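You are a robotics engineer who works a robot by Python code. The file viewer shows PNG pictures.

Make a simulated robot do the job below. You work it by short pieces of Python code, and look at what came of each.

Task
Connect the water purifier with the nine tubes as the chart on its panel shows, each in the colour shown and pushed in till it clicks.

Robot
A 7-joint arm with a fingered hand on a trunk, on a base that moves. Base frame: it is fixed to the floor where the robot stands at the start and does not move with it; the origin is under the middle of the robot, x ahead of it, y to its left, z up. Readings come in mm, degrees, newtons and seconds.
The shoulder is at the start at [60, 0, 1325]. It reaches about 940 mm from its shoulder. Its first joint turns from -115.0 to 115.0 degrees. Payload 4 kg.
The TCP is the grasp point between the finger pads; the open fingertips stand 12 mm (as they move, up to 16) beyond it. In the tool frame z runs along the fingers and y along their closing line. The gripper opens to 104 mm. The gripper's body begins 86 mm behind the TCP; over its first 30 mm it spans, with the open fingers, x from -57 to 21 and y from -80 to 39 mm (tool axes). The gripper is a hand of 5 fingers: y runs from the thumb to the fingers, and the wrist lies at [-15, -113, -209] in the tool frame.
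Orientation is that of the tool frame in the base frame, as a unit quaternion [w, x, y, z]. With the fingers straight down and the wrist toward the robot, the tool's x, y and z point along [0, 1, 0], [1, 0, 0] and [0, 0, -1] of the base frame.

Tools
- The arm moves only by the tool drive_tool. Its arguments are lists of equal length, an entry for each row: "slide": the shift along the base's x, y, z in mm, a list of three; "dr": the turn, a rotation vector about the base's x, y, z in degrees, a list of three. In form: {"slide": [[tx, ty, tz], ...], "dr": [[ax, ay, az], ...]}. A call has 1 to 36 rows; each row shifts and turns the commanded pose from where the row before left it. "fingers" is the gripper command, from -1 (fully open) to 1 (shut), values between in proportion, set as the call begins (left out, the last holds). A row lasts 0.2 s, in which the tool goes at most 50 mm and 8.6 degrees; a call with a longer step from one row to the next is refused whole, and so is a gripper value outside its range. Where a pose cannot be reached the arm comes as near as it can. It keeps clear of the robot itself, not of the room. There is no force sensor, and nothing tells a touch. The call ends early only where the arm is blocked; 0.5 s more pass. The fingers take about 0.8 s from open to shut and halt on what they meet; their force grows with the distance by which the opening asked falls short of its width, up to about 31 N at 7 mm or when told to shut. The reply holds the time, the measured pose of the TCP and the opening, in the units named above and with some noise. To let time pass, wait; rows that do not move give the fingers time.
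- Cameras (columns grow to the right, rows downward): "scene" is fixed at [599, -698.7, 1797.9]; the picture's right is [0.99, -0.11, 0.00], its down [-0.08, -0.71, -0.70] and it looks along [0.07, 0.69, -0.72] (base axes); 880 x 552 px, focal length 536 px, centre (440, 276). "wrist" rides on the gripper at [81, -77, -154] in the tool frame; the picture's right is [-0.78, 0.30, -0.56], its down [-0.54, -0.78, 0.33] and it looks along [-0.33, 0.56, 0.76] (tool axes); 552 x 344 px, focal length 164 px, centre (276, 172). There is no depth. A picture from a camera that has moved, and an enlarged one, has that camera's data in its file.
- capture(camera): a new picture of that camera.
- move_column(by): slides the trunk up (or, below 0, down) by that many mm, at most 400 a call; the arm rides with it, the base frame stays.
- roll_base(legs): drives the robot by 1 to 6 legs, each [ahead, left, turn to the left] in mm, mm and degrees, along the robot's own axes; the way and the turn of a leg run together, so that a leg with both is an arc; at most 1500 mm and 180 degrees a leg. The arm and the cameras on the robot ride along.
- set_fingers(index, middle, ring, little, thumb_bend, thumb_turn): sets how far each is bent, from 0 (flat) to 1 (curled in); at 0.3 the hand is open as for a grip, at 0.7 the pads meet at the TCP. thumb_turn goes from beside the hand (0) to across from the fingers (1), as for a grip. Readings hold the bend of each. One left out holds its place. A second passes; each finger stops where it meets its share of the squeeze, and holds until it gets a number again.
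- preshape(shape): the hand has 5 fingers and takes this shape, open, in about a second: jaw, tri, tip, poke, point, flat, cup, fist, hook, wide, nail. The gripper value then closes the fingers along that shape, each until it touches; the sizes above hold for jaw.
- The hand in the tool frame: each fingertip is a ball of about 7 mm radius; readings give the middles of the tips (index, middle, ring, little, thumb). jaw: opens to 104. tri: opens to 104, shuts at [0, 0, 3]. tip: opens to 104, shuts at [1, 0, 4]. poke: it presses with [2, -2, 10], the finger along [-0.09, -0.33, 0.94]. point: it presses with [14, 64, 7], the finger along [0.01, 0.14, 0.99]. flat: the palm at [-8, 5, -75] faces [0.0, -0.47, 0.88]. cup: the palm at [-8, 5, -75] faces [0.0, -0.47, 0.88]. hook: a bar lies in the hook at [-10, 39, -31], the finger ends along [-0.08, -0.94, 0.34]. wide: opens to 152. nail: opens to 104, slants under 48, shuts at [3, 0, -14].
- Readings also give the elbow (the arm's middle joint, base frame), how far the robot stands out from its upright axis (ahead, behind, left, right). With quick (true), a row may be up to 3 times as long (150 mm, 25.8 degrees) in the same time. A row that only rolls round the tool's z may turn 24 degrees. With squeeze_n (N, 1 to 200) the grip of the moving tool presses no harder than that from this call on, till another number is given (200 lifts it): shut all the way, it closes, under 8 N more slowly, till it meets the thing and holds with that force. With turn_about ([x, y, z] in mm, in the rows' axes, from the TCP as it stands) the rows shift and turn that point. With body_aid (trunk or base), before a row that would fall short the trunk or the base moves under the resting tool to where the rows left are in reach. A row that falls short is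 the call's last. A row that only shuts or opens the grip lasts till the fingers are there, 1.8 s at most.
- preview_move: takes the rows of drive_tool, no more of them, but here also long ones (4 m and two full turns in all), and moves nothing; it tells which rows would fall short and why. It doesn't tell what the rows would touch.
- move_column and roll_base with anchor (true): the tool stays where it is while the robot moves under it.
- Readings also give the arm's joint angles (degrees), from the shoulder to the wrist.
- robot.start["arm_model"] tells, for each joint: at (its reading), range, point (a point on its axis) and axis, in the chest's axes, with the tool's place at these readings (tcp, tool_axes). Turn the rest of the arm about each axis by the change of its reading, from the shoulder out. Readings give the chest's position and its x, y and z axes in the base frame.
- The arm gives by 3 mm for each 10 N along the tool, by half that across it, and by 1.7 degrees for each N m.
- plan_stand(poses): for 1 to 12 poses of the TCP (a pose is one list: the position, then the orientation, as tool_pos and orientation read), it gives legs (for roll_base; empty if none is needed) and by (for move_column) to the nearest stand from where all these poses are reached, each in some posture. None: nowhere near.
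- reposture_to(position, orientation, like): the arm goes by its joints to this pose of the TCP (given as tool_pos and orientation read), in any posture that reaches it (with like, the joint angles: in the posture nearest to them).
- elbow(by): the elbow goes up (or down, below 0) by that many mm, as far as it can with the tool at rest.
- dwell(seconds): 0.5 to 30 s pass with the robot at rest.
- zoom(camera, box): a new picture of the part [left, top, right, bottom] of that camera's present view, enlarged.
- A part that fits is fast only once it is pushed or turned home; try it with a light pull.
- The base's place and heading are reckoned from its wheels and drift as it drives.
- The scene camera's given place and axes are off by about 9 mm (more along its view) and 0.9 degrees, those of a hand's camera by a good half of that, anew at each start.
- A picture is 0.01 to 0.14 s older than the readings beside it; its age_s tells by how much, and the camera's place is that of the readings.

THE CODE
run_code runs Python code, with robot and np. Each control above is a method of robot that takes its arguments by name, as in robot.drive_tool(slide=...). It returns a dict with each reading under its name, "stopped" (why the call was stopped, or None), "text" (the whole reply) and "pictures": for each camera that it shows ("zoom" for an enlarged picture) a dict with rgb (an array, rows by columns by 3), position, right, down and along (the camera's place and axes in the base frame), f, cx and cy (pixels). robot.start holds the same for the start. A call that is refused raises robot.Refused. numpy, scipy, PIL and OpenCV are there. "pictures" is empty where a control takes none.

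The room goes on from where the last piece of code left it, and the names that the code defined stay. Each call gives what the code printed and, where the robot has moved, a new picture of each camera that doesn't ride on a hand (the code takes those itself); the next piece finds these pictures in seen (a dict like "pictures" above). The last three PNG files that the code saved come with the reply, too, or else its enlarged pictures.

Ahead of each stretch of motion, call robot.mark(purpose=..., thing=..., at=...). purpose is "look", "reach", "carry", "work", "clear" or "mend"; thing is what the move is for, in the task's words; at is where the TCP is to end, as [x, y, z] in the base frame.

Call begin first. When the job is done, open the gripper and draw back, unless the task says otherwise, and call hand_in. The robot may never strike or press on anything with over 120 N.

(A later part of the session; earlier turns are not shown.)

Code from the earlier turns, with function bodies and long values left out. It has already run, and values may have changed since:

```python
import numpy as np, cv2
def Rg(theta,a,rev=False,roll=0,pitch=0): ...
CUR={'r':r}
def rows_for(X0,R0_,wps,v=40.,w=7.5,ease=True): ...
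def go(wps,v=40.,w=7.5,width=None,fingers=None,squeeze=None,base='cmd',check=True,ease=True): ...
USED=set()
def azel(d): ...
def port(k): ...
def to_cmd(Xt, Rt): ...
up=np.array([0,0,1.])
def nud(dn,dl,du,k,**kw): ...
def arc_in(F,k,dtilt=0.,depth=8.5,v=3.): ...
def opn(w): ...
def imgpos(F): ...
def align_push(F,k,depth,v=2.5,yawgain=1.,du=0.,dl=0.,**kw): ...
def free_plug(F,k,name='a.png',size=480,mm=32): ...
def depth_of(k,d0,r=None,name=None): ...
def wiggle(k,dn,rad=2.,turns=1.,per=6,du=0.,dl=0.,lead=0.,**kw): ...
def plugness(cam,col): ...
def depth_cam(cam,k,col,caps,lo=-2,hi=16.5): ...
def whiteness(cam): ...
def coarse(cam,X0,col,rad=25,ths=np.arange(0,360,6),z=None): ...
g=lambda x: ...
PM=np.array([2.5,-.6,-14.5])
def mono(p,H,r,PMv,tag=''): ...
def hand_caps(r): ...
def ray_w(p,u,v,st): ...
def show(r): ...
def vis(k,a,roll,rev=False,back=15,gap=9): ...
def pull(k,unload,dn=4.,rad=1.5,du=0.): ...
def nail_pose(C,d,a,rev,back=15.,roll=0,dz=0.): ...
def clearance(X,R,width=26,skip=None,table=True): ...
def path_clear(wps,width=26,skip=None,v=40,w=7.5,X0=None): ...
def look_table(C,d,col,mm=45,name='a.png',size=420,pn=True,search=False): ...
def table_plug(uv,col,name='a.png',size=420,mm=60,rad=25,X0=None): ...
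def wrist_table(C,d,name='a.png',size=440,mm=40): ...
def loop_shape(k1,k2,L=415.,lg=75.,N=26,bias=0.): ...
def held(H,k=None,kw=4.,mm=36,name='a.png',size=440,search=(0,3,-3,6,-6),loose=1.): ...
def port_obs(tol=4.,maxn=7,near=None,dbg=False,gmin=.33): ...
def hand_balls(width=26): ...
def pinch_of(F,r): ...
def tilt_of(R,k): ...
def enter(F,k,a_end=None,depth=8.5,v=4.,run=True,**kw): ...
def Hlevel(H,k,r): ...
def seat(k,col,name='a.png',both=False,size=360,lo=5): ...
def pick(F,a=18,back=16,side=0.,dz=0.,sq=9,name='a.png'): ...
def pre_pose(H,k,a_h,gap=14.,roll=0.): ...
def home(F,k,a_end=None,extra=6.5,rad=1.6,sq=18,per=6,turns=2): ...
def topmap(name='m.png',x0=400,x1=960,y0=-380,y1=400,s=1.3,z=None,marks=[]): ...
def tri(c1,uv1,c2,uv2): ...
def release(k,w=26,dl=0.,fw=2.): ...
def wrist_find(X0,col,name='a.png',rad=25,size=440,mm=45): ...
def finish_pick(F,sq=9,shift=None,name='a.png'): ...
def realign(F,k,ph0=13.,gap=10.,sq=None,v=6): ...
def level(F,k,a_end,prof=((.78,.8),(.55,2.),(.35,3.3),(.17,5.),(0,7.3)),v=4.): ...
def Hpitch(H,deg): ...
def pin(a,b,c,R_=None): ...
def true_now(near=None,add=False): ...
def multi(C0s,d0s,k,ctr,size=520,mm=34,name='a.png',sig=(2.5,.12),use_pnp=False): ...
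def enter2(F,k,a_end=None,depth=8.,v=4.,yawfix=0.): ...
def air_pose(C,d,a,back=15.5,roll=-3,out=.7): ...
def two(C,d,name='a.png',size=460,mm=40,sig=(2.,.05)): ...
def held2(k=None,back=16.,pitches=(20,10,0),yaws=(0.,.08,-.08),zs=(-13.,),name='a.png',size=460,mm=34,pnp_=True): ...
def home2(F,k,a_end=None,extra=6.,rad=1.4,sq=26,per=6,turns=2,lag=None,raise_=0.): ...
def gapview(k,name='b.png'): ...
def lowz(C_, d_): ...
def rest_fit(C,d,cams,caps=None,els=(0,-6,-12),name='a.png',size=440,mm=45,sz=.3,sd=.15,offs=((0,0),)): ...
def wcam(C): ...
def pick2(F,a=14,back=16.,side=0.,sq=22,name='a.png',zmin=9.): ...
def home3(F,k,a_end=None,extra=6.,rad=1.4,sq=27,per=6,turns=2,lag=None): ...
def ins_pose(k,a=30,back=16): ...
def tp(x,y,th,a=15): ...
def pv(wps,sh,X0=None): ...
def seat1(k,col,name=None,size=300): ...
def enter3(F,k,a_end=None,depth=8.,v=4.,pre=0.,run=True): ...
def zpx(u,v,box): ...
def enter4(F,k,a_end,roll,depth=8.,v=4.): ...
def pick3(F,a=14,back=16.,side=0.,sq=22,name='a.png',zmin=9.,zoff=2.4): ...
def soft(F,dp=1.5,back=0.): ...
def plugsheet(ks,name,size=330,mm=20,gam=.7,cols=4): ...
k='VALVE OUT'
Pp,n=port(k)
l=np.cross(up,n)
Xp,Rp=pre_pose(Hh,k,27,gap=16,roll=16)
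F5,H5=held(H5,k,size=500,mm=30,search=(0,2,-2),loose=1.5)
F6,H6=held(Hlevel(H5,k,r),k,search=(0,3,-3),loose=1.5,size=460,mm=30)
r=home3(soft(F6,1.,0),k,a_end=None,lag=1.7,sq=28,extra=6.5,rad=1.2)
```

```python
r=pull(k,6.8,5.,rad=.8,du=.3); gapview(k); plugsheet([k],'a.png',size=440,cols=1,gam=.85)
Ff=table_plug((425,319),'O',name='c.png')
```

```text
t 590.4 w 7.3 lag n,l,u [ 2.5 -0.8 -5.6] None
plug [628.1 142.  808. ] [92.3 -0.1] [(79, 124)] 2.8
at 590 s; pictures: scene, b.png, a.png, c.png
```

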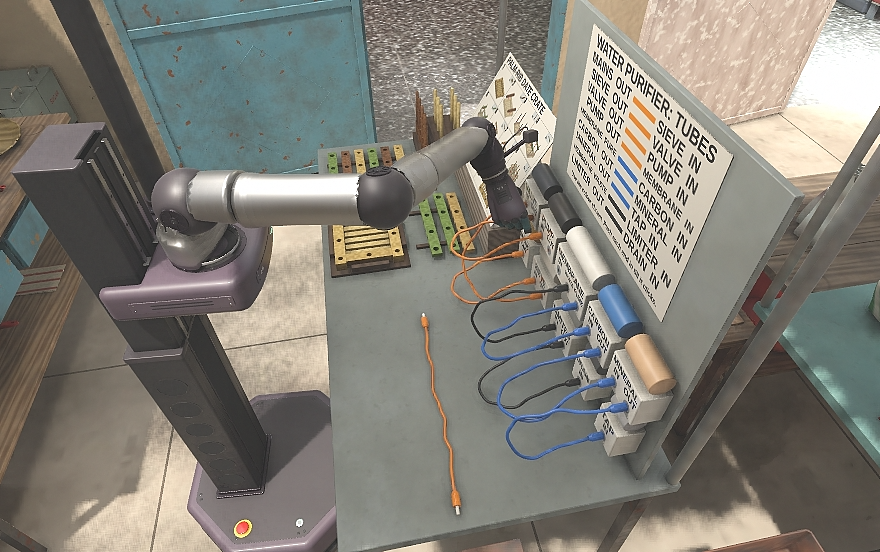

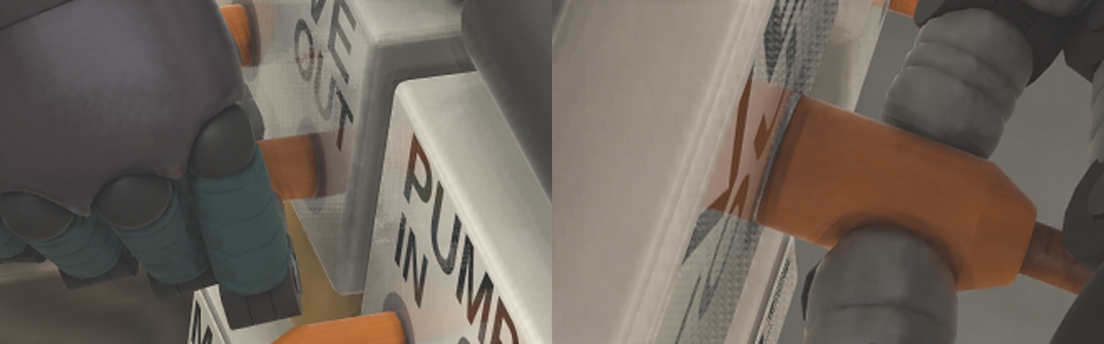

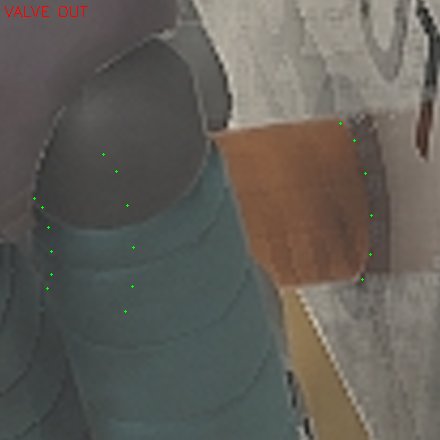

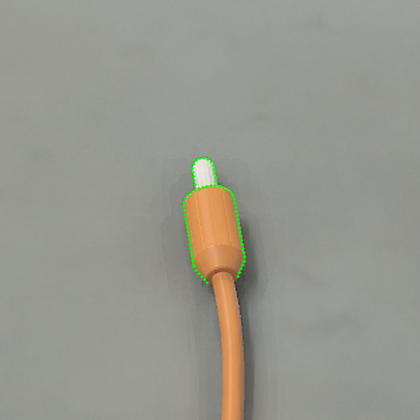

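```python
USED.add(k)
Xg,Rgr=air_pose(Ff['C'],Ff['d'],18,back=16,out=.3); print(Xg)
Xc,Rc=CUR['cmd']; w0=(Xc-14*n+30*up-7*l,Rc)
wps=[w0,(np.array([770,205,1060.]),Rg(30,26,False,8)),(np.array([640,138,985.]),Rg(80,20,False,-2)),(Xg+[0,0,70],Rgr),(Xg+[0,0,34],Rgr)]
print(path_clear(wps,22,skip=k))
sl_,dr=rows_for(Xc,Rc,wps,38,8.2); print(len(sl_)); t_=robot.preview_move(slide=sl_.tolist(),dr=dr.tolist())['text']; print(t_)
if t_.startswith('every'):
    w0=release(k,20,dl=0,fw=3.); wps[0]=(w0[0]-7*l,w0[1])
    robot.mark(purpose='reach',thing='orange tube (first end, for MEMBRANE IN)',at=Xg.round().tolist())
    go(wps,v=38,w=8.2,width=26)
    F2=wrist_table(Ff['C'],Ff['d'],mm=50); plugsheet([k,'PUMP IN'],'b.png',size=440,cols=2,gam=.9)
```

```text
[629.99598699 128.08872075 793.75481784]
[(9.1, 'plug PUMP IN', 'index', 0), (12.7, 'VALVE', 'thumb', 0), (15.6, 'PUMP', 'index', 0), (38.9, 'table', 'ring', 17)]
17
every row is in reach
fingertips at the last pose, as now bent (base frame): [[639.0, 127.0, 837.0], [626.0, 101.0, 875.0], [625.0, 83.0, 877.0], [624.0, 70.0, 877.0], [616.0, 126.0, 837.0]]
t 591.3 pos [ 881.   237.2 1000.1] w 22.0 q [14, 84, 76, 70, 69, -84, -22]  
   err [-0.5 -0.6 -5.9] [-0.38 -0.11  0.91] 1 rows
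t 596.1 pos [627.  127.4 822.4] w 26.0 q [66, 97, 50, 118, 12, -33, -79]  
   err [-3.  -0.7 -5.4] [-0.09 -0.02  0.64] 17 rows
plug (hand camera) [630.5 141.9 808. ] [91.7 -0.1] [(88, 116)]
at 596 s; pictures: scene, a.png, b.png
```

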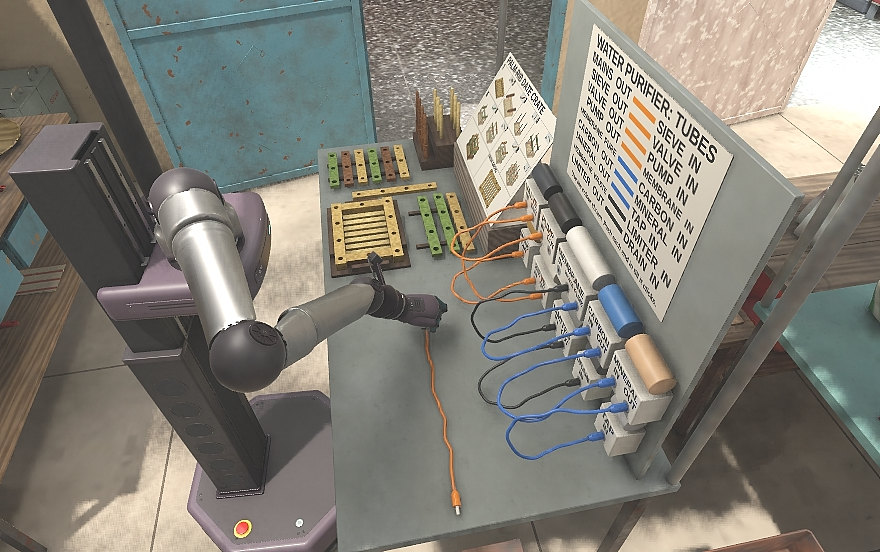

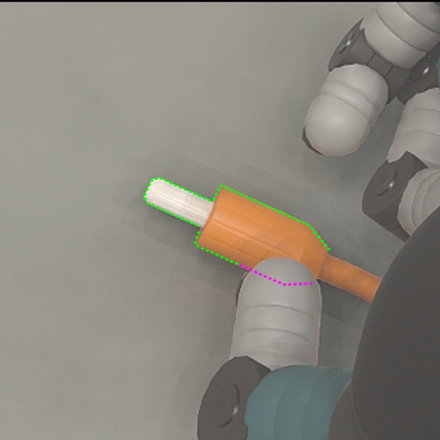

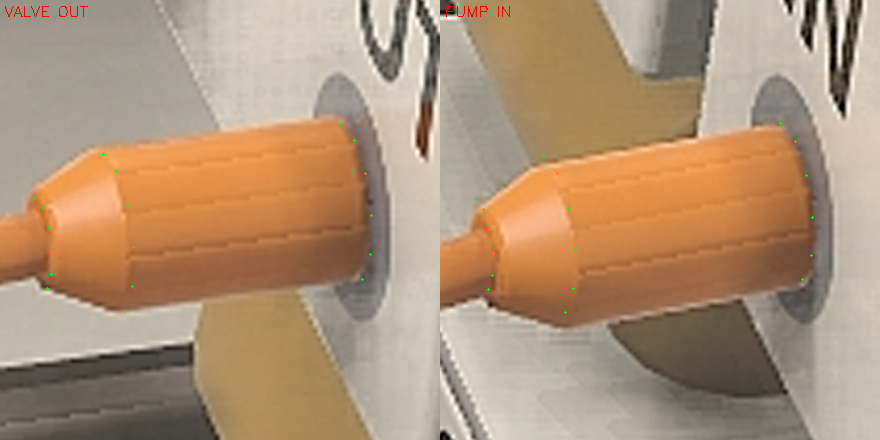

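```python
F3,H=pick3(F2,18,16.5,sq=24,zoff=4.4)
k='MEMBRANE IN'; Pp,n=port(k); l=np.cross(up,n)
```

```text
target z 795.3
t 597.6 pos [631.8 126.9 795.1] w 25.8 q [66, 101, 49, 114, 10, -32, -80]  
   err [-2.2 -0.2 -4.6] [-0.33  0.18  1.1 ] 5 rows
t 599.9 pos [632.3 126.9 793.1] w 9.8 q [66, 101, 49, 114, 10, -32, -80]  
   tips [3.9, 10.7, -13.9] [3.0, -14.2, -15.4]
t 600.7 pos [632.3 127.  792.7] w 8.6 q [66, 101, 49, 114, 10, -32, -80]  
   tips [3.6, 9.5, -13.6] [3.5, -13.0, -16.2]
azel [93.1 -0.7] [(0, 0), (78, 110)] in hand [17.5 -0.8 -8.6] [ 0.948 -0.014  0.318] pitch 18.6 axis pt [  2.3  -0.6 -13.8] back 16.1
at 601 s; pictures: scene, a.png
```

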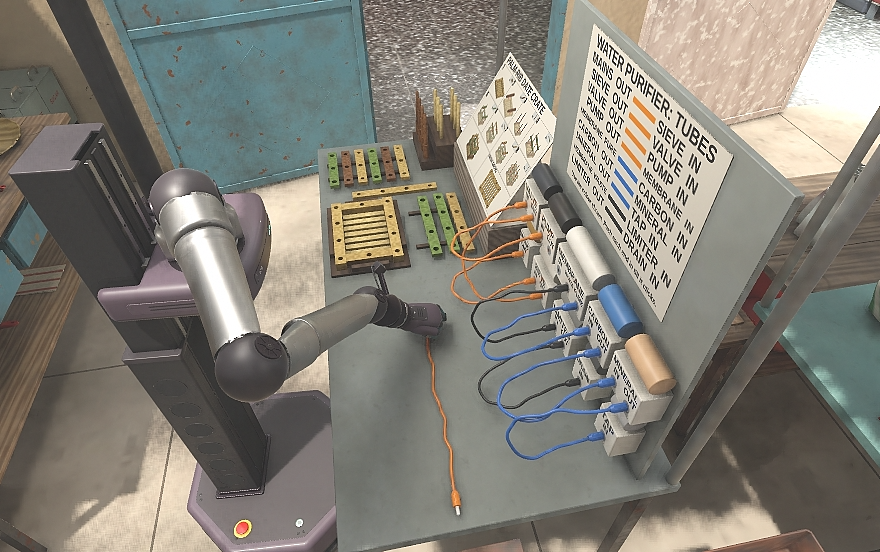

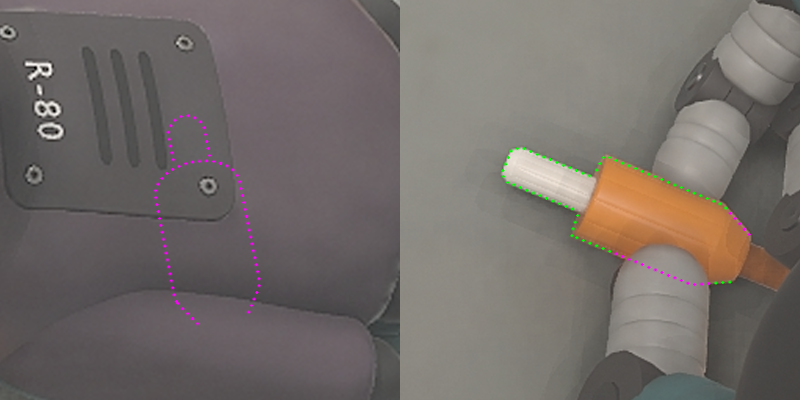

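```python
Xp,Rp=pre_pose(Hpitch(H,13),k,24.5,gap=15)
robot.mark(purpose='carry',thing='orange tube to MEMBRANE IN',at=Xp.round().tolist())
Xc,Rc=CUR['cmd']
wps=[(Xc+[0,0,18],Rc),(np.array([638,135,1000.]),Rg(80,28,False,-1)),(np.array([675,160,1175.]),Rg(45,37,False,0)),(np.array([706,166,1213.]),Rg(17,39,False,0)),(np.array([754,104,1190.]),Rg(6,37,False,0)),(np.array([821,70,1105.]),Rg(4.5,31,False,-1)),(Xp-12*n+14*up+3*l,Rp),(Xp+5*up+1*l,Rp)]
print(Xp,path_clear(wps,10,v=32,w=8),len(rows_for(Xc,Rc,wps,32,8)[0]))
go(wps,v=32,w=8)
F5,H5=held2(k,back=16.2,pitches=(18,9),yaws=(0,-.08),size=500)
```

```text
[864.46305264  58.32516406 995.47052624] [(16.1, 'plug MEMBRANE WASTE', 'index', 26), (19.3, 'table', 'ring', 0), (36.1, 'PUMP', 'thumb', 26), (37.0, 'MEMBRANE', 'thumb', 26)] 27
t 607.5 pos [864.3  58.9 993.5] w 7.5 q [28, 76, 63, 80, 67, -81, -29]  
   err [-0.1 -0.4 -7. ] [0.17 0.12 0.82] 27 rows
pnp 2 [-1.07  1.8  -1.14 -0.01 -0.01 -0.03] res px 0.4
azel [ 6.6 15.5] [(49, 68), (65, 106)] in hand [ 18.9  -1.3 -10.6] [ 0.987 -0.041  0.154] pitch 8.9 axis pt [  2.3  -0.6 -13.2] back 16.8
  rel. to port: tip [-14.92   3.98  -0.26] shoulder [-29.36   3.41  -4.28]
at 607 s; pictures: scene, a.png
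```

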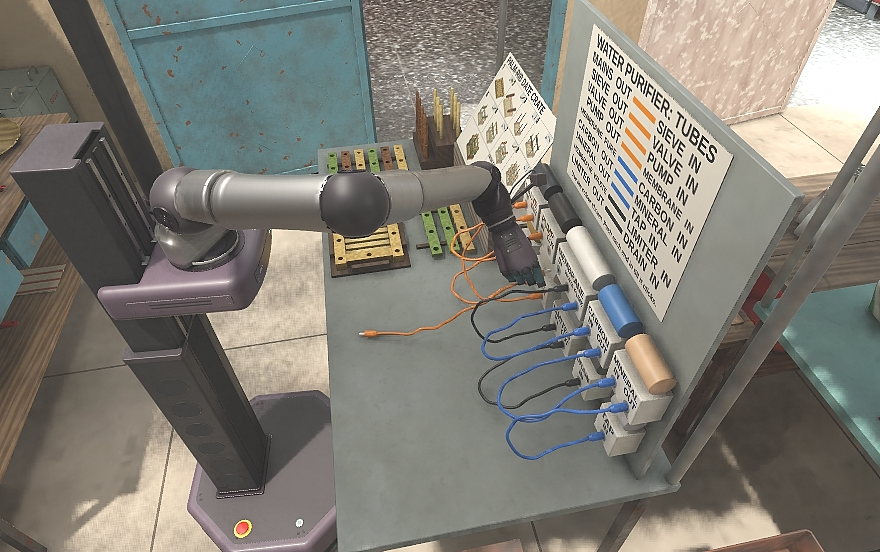

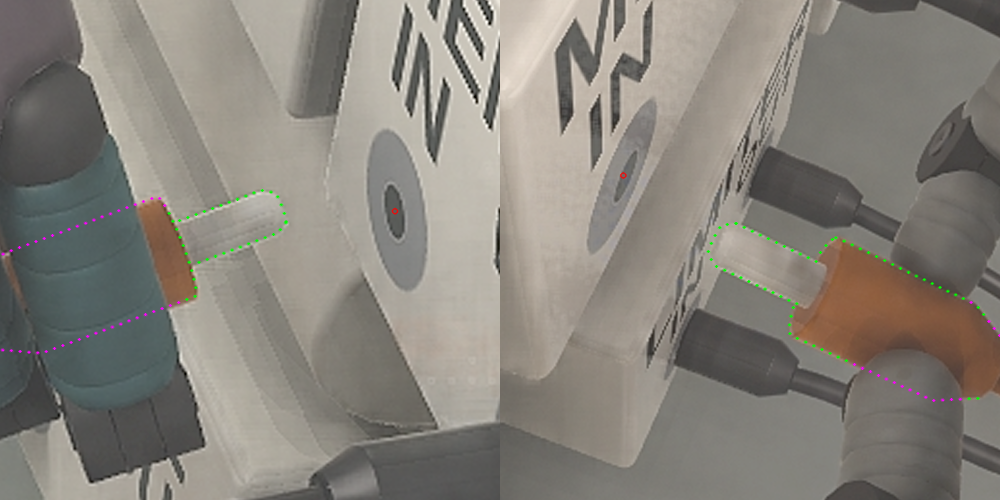

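```python
robot.mark(purpose='work',thing='push orange tube into MEMBRANE IN',at=(Xp+31*n).round().tolist())
r=realign(F5,k,12.5,6.5)
F5,H5=held(H5,k,size=500,mm=30,search=(0,2,-2),loose=1.5)
```

```text
tilt 21.35703225506837 [(8.5, 'plug MEMBRANE WASTE', 'index'), (27.1, 'PUMP', 'thumb'), (28.5, 'MEMBRANE', 'thumb')]
t 608.5 pos [870.5  57.6 996.8] w 7.5 q [25, 76, 63, 75, 71, -83, -33]  
   err [-1.4  0.6 -5.4] [0.11 0.29 0.57] 2 rows
plug azel [ 4.3 13.1] q [(16, 57), (72, 101)] sd [0.15 0.12 0.24 0.87 1.48] | in hand [ 18.4  -1.  -10. ] [ 0.989 -0.042  0.143]
  rel. to port (in, left, up): tip [-6.94  0.4   0.08] shoulder [-21.55   0.42  -3.32]
at 608 s; pictures: scene, a.png
```

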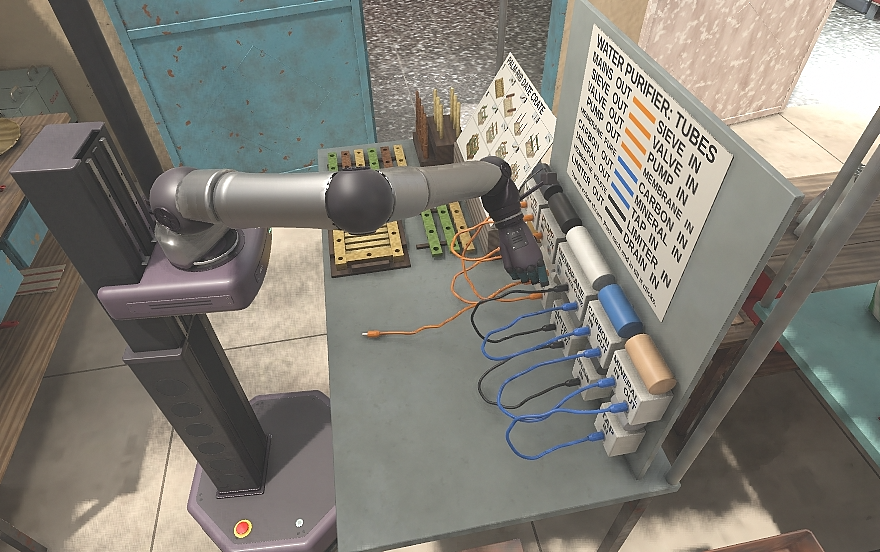

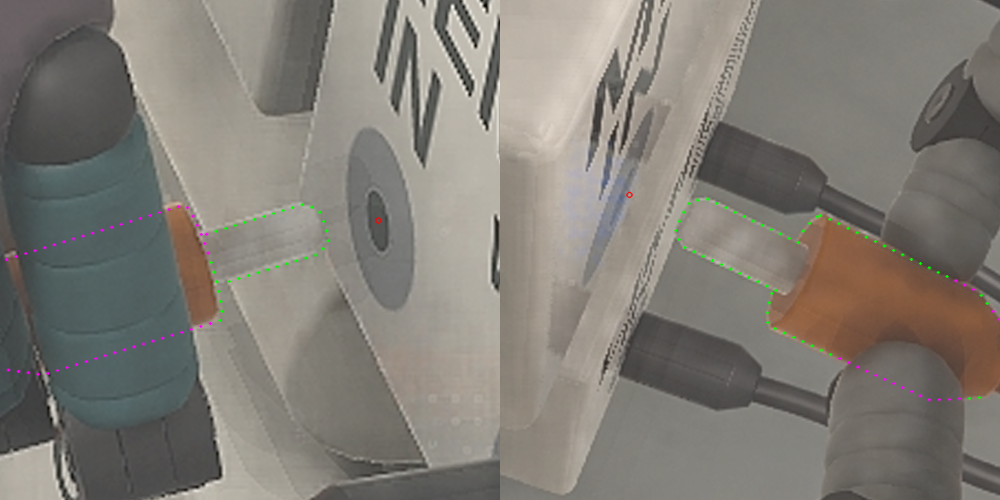

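```python
F5['C']=F5['C']-.5*l+.4*up-.5*n
r=enter3(F5,k,a_end=27)
F6,H6=held(Hlevel(H5,k,r),k,search=(0,3,-3),loose=1.5,size=460,mm=30)
```

```text
least clear (3.4, 'plug MEMBRANE WASTE', 'index') end (3.7, 'plug MEMBRANE WASTE', 'index') home [(3.2, 'plug MEMBRANE WASTE', 'index'), (3.8, 'PUMP', 'thumb')]
t 610.4 pos [ 886.3   57.4 1001.4] w 7.2 q [25, 76, 62, 76, 67, -80, -28]  
   err [-1.4 -0.9 -7.7] [0.02 0.32 0.76] 7 rows
pnp 1 [-1.3   1.07 -0.2  -0.01  0.   -0.01] res px 0.1
plug azel [4.4 2.3] q [(36, 67), (70, 118)] sd [0.12 0.09 0.17 0.5  1.07] | in hand [16.1 -1.1 -7. ] [ 0.909 -0.04   0.416]
  rel. to port (in, left, up): tip [ 5.25 -0.09  0.4 ] shoulder [-9.74 -0.11 -0.2 ]
at 611 s; pictures: scene, a.png
```

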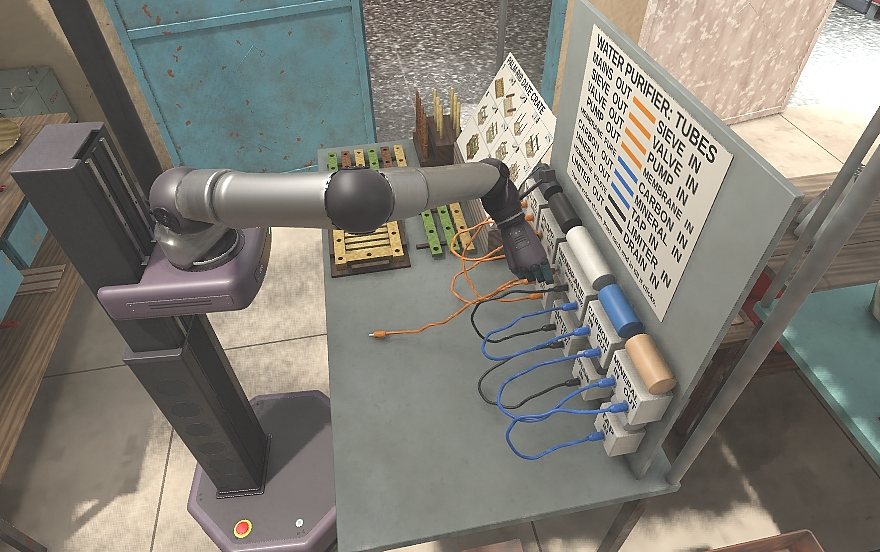

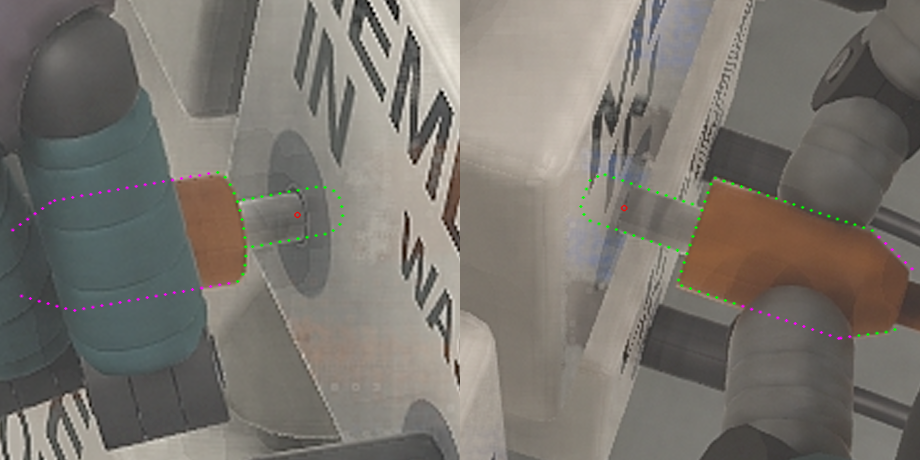

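```python
r=home3(soft(F6,1.5,0),k,a_end=30,lag=1.0,sq=28,extra=6.5,rad=1.2); gapview(k); plugsheet([k],'a.png',size=440,cols=1,gam=.85)
```

```text
clear at home [(2.1, 'plug MEMBRANE WASTE', 'index'), (3.2, 'PUMP', 'thumb'), (4.4, 'MEMBRANE', 'thumb')]
t 614.0 w 6.1 lag n,l,u [-5.8 -0.6 -6.5] None
at 614 s; pictures: scene, b.png, a.png
```

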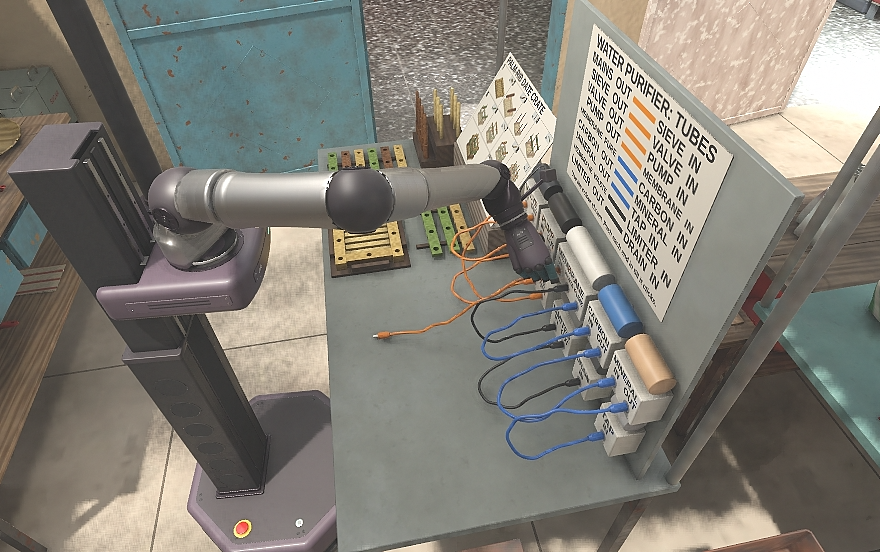

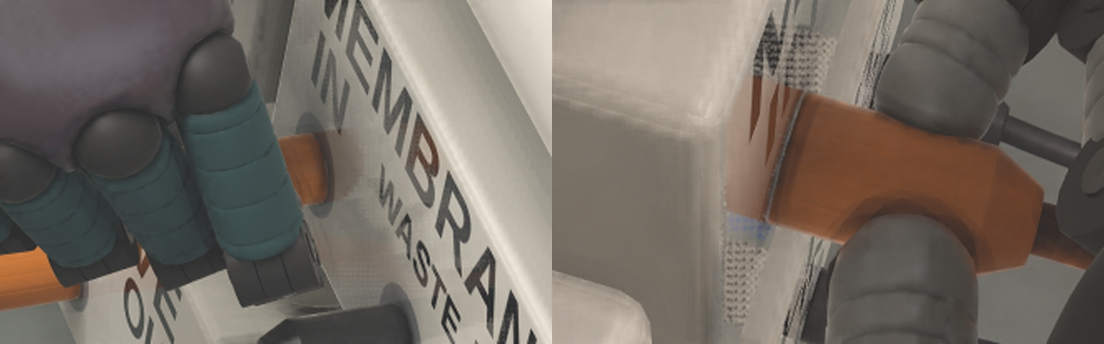

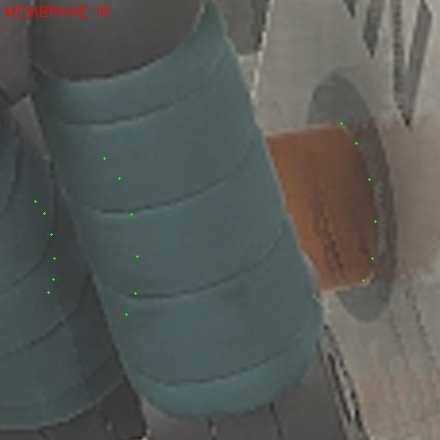

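```python
r=pull(k,6.6,5.,rad=.8,du=0.); gapview(k); plugsheet([k],'a.png',size=440,cols=1,gam=.85)
Ff=table_plug((383,335),'O',name=None); Ff=rest_fit(Ff['C'],Ff['d'],Ff['cams'],mm=50,name='c.png',els=(0,-8,-16,-24))
```

```text
t 615.9 w 5.8 lag n,l,u [ 2.1 -0.  -7.5] None
plug [519.7 102.  808. ] [179.7   0. ] [(38, 152)] 2.78
plug [519.  102.1 807.8] [167.  -16.7] [(93, 142)]
at 616 s; pictures: scene, b.png, a.png, c.png
```

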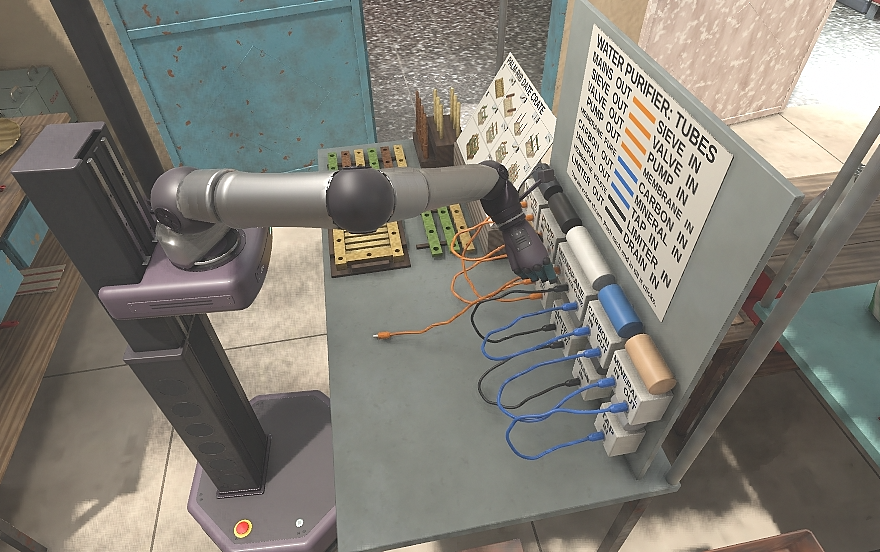

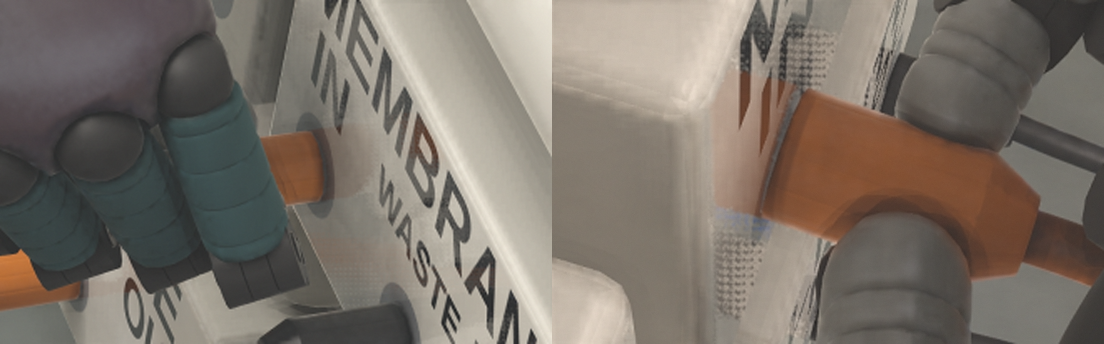

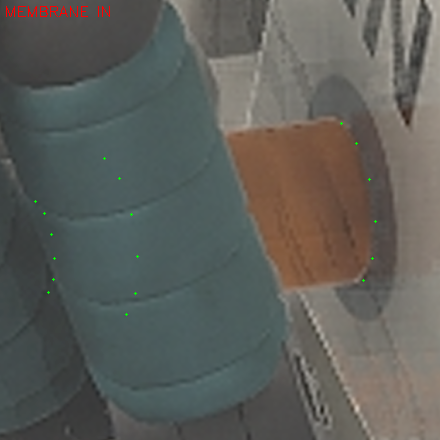

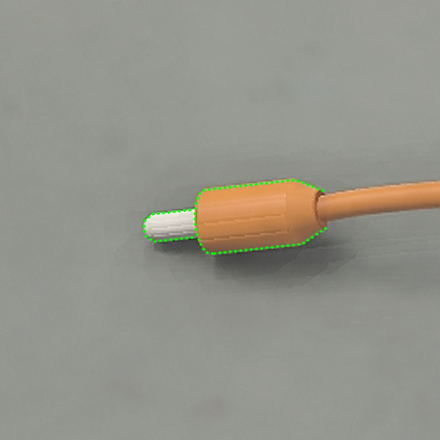

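```python
USED.add(k)
Xg,Rgr=air_pose(Ff['C'],Ff['d'],9,back=16.5,out=.3); print(Xg)
Xc,Rc=CUR['cmd']; w0=(Xc-12*n+28*up+3*l,Rc); th=azel(Ff['d'])[0]%360
wps=[w0,(np.array([785,70,1060.]),Rg(36,25,False,0)),(np.array([630,85,980.]),Rg(108,16,False,-1)),(Xg+[14,-2,80],Rg(th-12,10,False,-3)),(Xg+[0,0,35],Rgr)]
print(path_clear(wps,22,skip=k))
sl_,dr=rows_for(Xc,Rc,wps,38,8.2); print(len(sl_)); t_=robot.preview_move(slide=sl_.tolist(),dr=dr.tolist())['text']; print(t_)
if t_.startswith('every'):
    w0=release(k,21,dl=1.,fw=4.); wps[0]=(w0[0]+3*l,w0[1])
    robot.mark(purpose='reach',thing='orange tube (second end, for PUMP OUT)',at=Xg.round().tolist())
    go(wps,v=38,w=8.2,width=26)
    cams,caps=wcam(Ff['C']-5*Ff['d'])
    F2=rest_fit(Ff['C'],Ff['d'],cams,caps,els=(azel(Ff['d'])[1],),sz=.6,sd=.04,offs=((0,0),(-3,0),(3,0),(0,3),(0,-3))); plugsheet([k,'MEMBRANE WASTE'],'b.png',size=440,cols=2,gam=.8)
```

```text
[534.97619255  99.81000599 798.15652134]
[(10.8, 'plug MEMBRANE WASTE', 'index', 0), (13.3, 'PUMP', 'thumb', 0), (14.9, 'MEMBRANE', 'thumb', 0), (48.7, 'table', 'middle', 24)]
23
every row is in reach
fingertips at the last pose, as now bent (base frame): [[535.0, 108.0, 842.0], [551.0, 90.0, 885.0], [568.0, 84.0, 889.0], [579.0, 80.0, 892.0], [529.0, 86.0, 843.0]]
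t 616.7 pos [ 894.5   58.9 1003.2] w 21.0 q [25, 76, 62, 76, 65, -78, -25]  
   err [-1.  -1.  -5.5] [-0.06  0.14  0.66] 1 rows
t 622.6 pos [534.3 100.3 827.1] w 26.1 q [46, 71, 27, 109, 19, 26, -126]  
   err [-0.7  0.5 -6.1] [-0.37  0.25  0.64] 23 rows
plug [520.7 102.7 808.1] [166.5 -17.6] [(90, 131)]
at 623 s; pictures: scene, a.png, b.png
```

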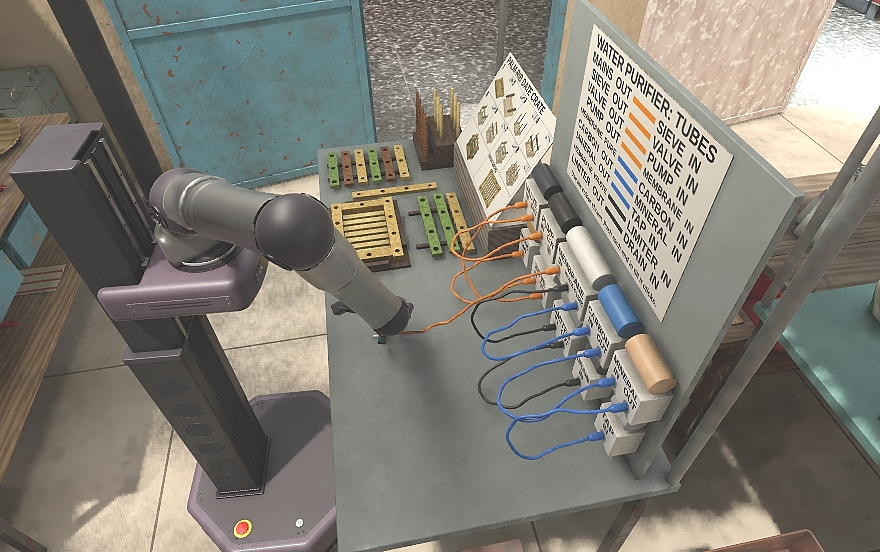

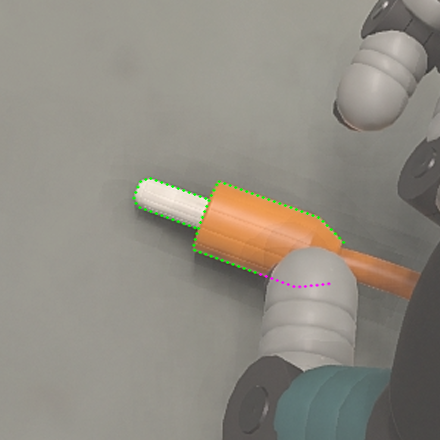

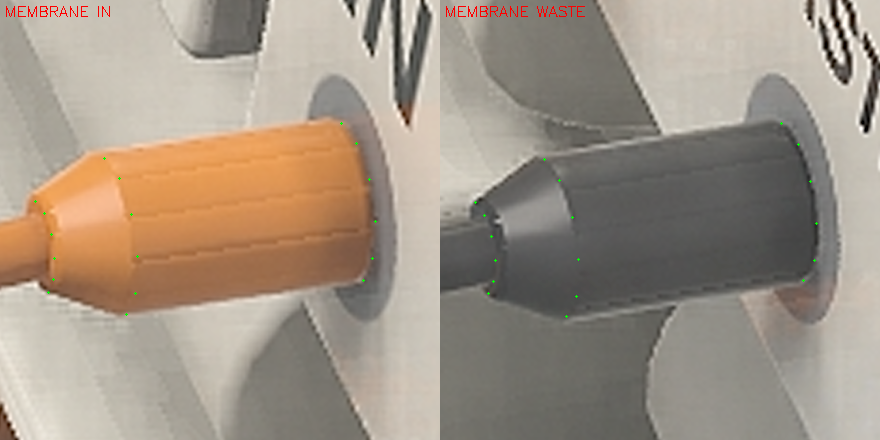

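```python
F3,H=pick3(F2,8,17.,sq=24,zoff=5.)
k='PUMP OUT'; Pp,n=port(k); l=np.cross(up,n)
for roll in (14,17,20):
    Rh=Rg(azel(n)[0],29,False,roll); Xh=Pp-15*n-Rh@PM; print(roll,clearance(Xh,Rh,10),clearance(Xh,Rh,21)[:2])
```

```text
target z 798.9
t 624.2 pos [538.8  96.6 798.7] w 26.1 q [48, 77, 28, 106, 18, 24, -128]  
   err [ 1.3 -1.5 -5.2] [-0.15  0.09  0.91] 5 rows
t 625.9 pos [538.7  96.5 798.6] w 9.4 q [48, 77, 28, 106, 18, 24, -128]  
   tips [4.6, 10.8, -14.3] [2.8, -13.7, -15.2]
t 626.6 pos [538.6  96.5 798.5] w 8.5 q [48, 77, 28, 106, 18, 24, -128]  
   tips [3.2, 10.0, -14.4] [2.4, -12.9, -15.7]
azel [168.  -18.2] [(0, 0), (89, 124)] in hand [18.7 -0.6 -6.4] [ 0.898 -0.04   0.438] pitch 26.0 axis pt [  2.4   0.1 -14.3] back 18.1
14 [(3.4, 'plug PUMP IN', 'thumb'), (6.3, 'PUMP', 'index'), (7.3, 'plug MEMBRANE IN', 'index')] [(0.0, 'plug PUMP IN', 'thumb'), (2.6, 'plug MEMBRANE IN', 'index')]
17 [(4.9, 'plug PUMP IN', 'thumb'), (5.2, 'plug MEMBRANE IN', 'index'), (6.3, 'PUMP', 'index')] [(0.3, 'plug MEMBRANE IN', 'index'), (1.9, 'plug PUMP IN', 'thumb')]
20 [(3.3, 'plug MEMBRANE IN', 'index'), (6.3, 'PUMP', 'index'), (6.4, 'plug PUMP IN', 'thumb')] [(-1.8, 'plug MEMBRANE IN', 'index'), (3.9, 'plug PUMP IN', 'thumb')]
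at 627 s; pictures: scene, a.png
```

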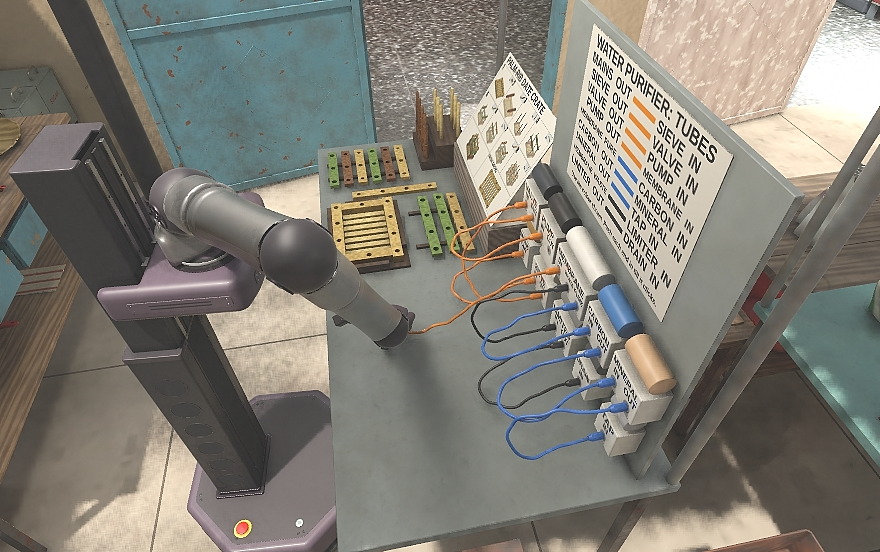

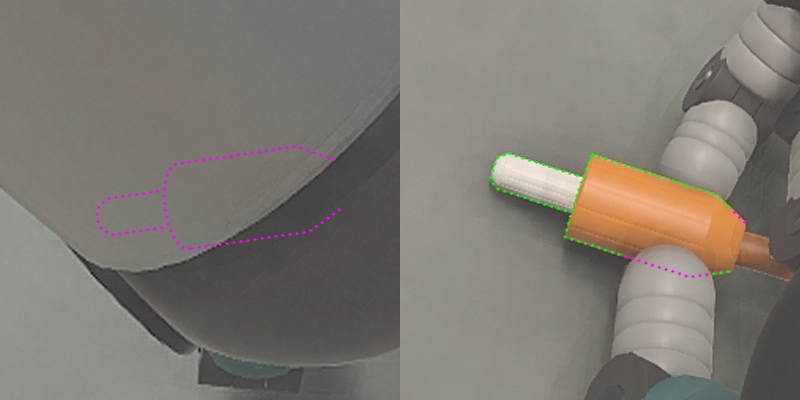

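```python
Hh=Hpitch(H,21); Xp,Rp=pre_pose(Hh,k,27,gap=16,roll=16.5)
robot.mark(purpose='carry',thing='orange tube to PUMP OUT',at=Xp.round().tolist())
Xc,Rc=CUR['cmd']
wps=[(Xc+[2,0,18],Rc),(np.array([574,138,915.]),Rg(132,23,False,-2)),(np.array([660,175,1025.]),Rg(80,33,False,2)),(np.array([785,145,1048.]),Rg(24,33,False,10)),(Xp-14*n+16*up,Rp),(Xp+5.5*up-.5*l,Rp)]
print(Xp,path_clear(wps,10,v=32,w=8))
go(wps,v=32,w=8)
F5,H5=held2(k,back=18,pitches=(25,17,9),yaws=(0,-.08),zs=(-14.5,),size=500)
```

```text
[856.56544837 124.37918785 998.41156093] [(19.6, 'plug PUMP IN', 'thumb', 23), (24.8, 'plug MEMBRANE IN', 'index', 23), (28.6, 'table', 'middle', 0), (39.7, 'PUMP', 'thumb', 23)]
t 631.9 pos [856.  122.7 998. ] w 7.9 q [32, 87, 82, 83, 63, -84, -29]  
   err [-0.6 -1.2 -5.9] [-0.07 -0.13  0.64] 24 rows
pnp 1 [-0.4   0.95 -0.23 -0.01 -0.   -0.  ] res px 0.1
azel [6.1 4.3] [(48, 81), (97, 124)] in hand [19.7 -1.4 -7.8] [ 0.919 -0.046  0.391] pitch 23.1 axis pt [  2.7  -0.6 -15. ] back 18.4
  rel. to port: tip [-16.02   2.08  -0.34] shoulder [-30.97   1.64  -1.47]
at 632 s; pictures: scene, a.png
```

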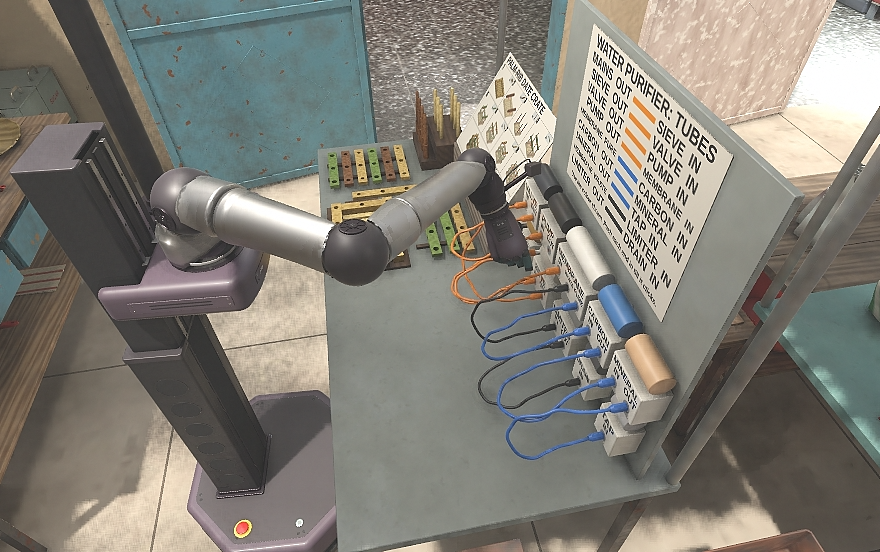

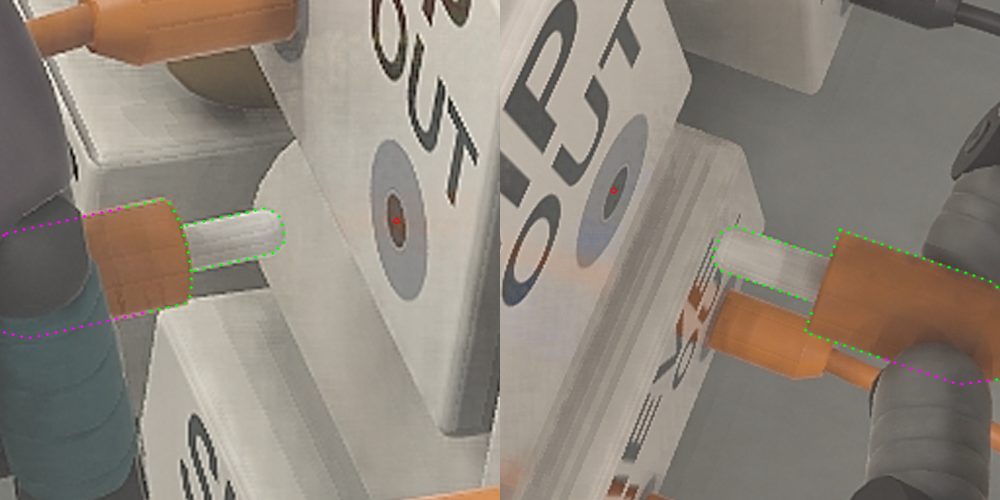

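```python
robot.mark(purpose='work',thing='push orange tube into PUMP OUT',at=(Xp+31*n).round().tolist())
r=realign(F5,k,12.,6.5)
F5,H5=held(H5,k,size=500,mm=30,search=(0,2,-2),loose=1.5)
```

```text
tilt 27.195655234672735 [(9.4, 'plug PUMP IN', 'thumb'), (16.6, 'plug MEMBRANE IN', 'index'), (30.1, 'PUMP', 'thumb')]
t 633.1 pos [867.9 122.2 999.1] w 7.9 q [31, 87, 82, 80, 63, -85, -29]  
   err [ 1.6 -1.2 -5.2] [-0.09  0.    0.83] 4 rows
pnp 1 [-1.17  0.63 -0.31 -0.01  0.01 -0.  ] res px 0.1
plug azel [4.4 3.4] q [(57, 83), (79, 124)] sd [0.12 0.07 0.15 0.38 0.87] | in hand [19.8 -1.5 -7.9] [ 0.914 -0.039  0.403]
  rel. to port (in, left, up): tip [-6.27  0.31 -0.37] shoulder [-21.25   0.3   -1.26]
at 633 s; pictures: scene, a.png
```

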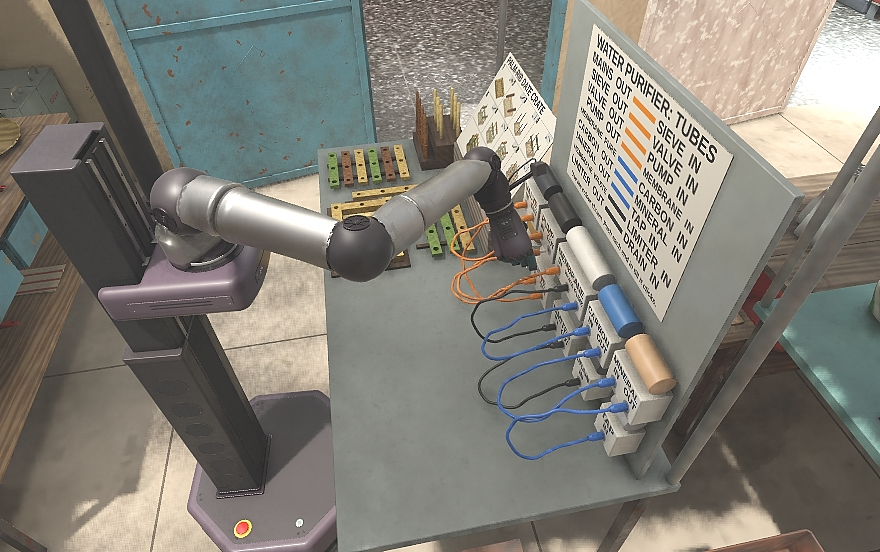

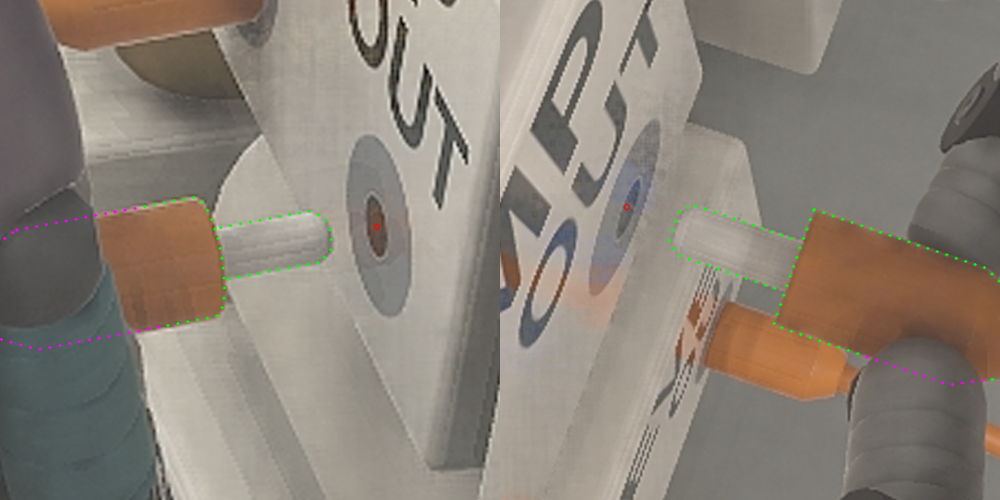

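```python
r=enter4(F5,k,28,16.5)
F6,H6=held(Hlevel(H5,k,r),k,search=(0,3,-3),loose=1.5,size=460,mm=30)
```

```text
turn [ 0.  -0.7 -1.2]
least clear (4.5, 'plug PUMP IN', 'thumb') home [(4.0, 'plug PUMP IN', 'thumb'), (5.9, 'PUMP', 'thumb'), (5.9, 'plug MEMBRANE IN', 'index')]
t 634.6 pos [ 879.5  122.2 1000.2] w 7.8 q [29, 87, 82, 77, 63, -84, -29]  
   err [-1.2 -1.9 -6.4] [-0.24 -0.17  0.59] 6 rows
plug azel [5.1 6.1] q [(38, 84), (83, 112)] sd [0.11 0.07 0.16 0.37 1.07] | in hand [18.4 -1.8 -7.5] [ 0.92  -0.086  0.382]
  rel. to port (in, left, up): tip [6.93 0.4  1.27] shoulder [-7.98  0.2  -0.34]
at 635 s; pictures: scene, a.png
```

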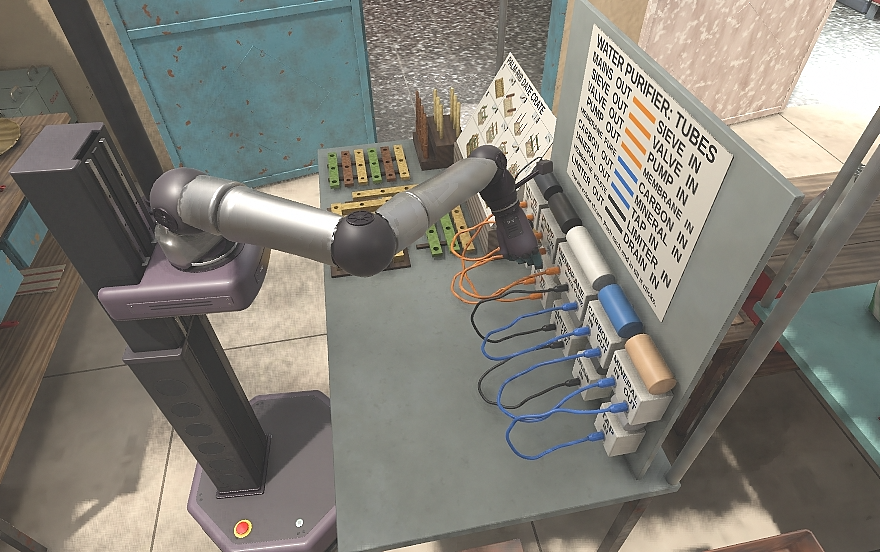

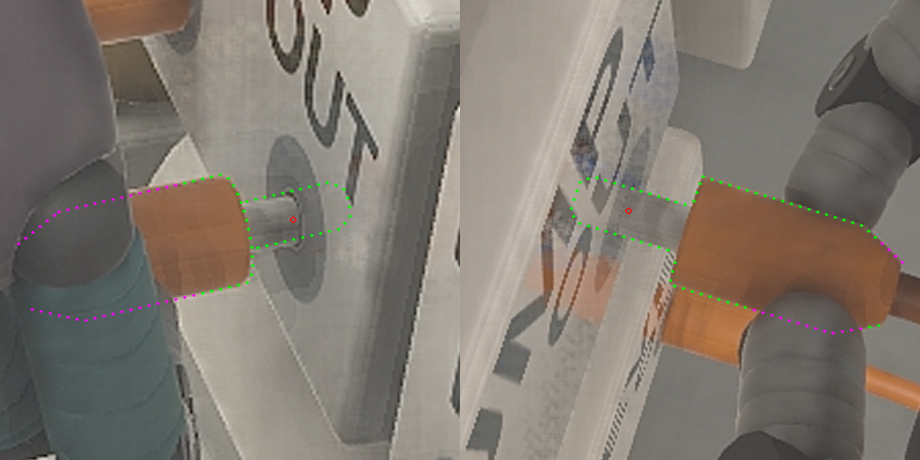

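```python
r=home3(soft(F6,3.,.5),k,a_end=None,lag=1.2,sq=28,extra=6.5,rad=1.2); gapview(k); plugsheet([k],'a.png',size=440,cols=1,gam=.85)
```

```text
clear at home [(2.7, 'plug PUMP IN', 'thumb'), (4.0, 'PUMP', 'thumb'), (4.8, 'plug MEMBRANE IN', 'index')]
t 638.5 w 8.2 lag n,l,u [-5.3 -2.1 -5.9] None
at 639 s; pictures: scene, b.png, a.png
```

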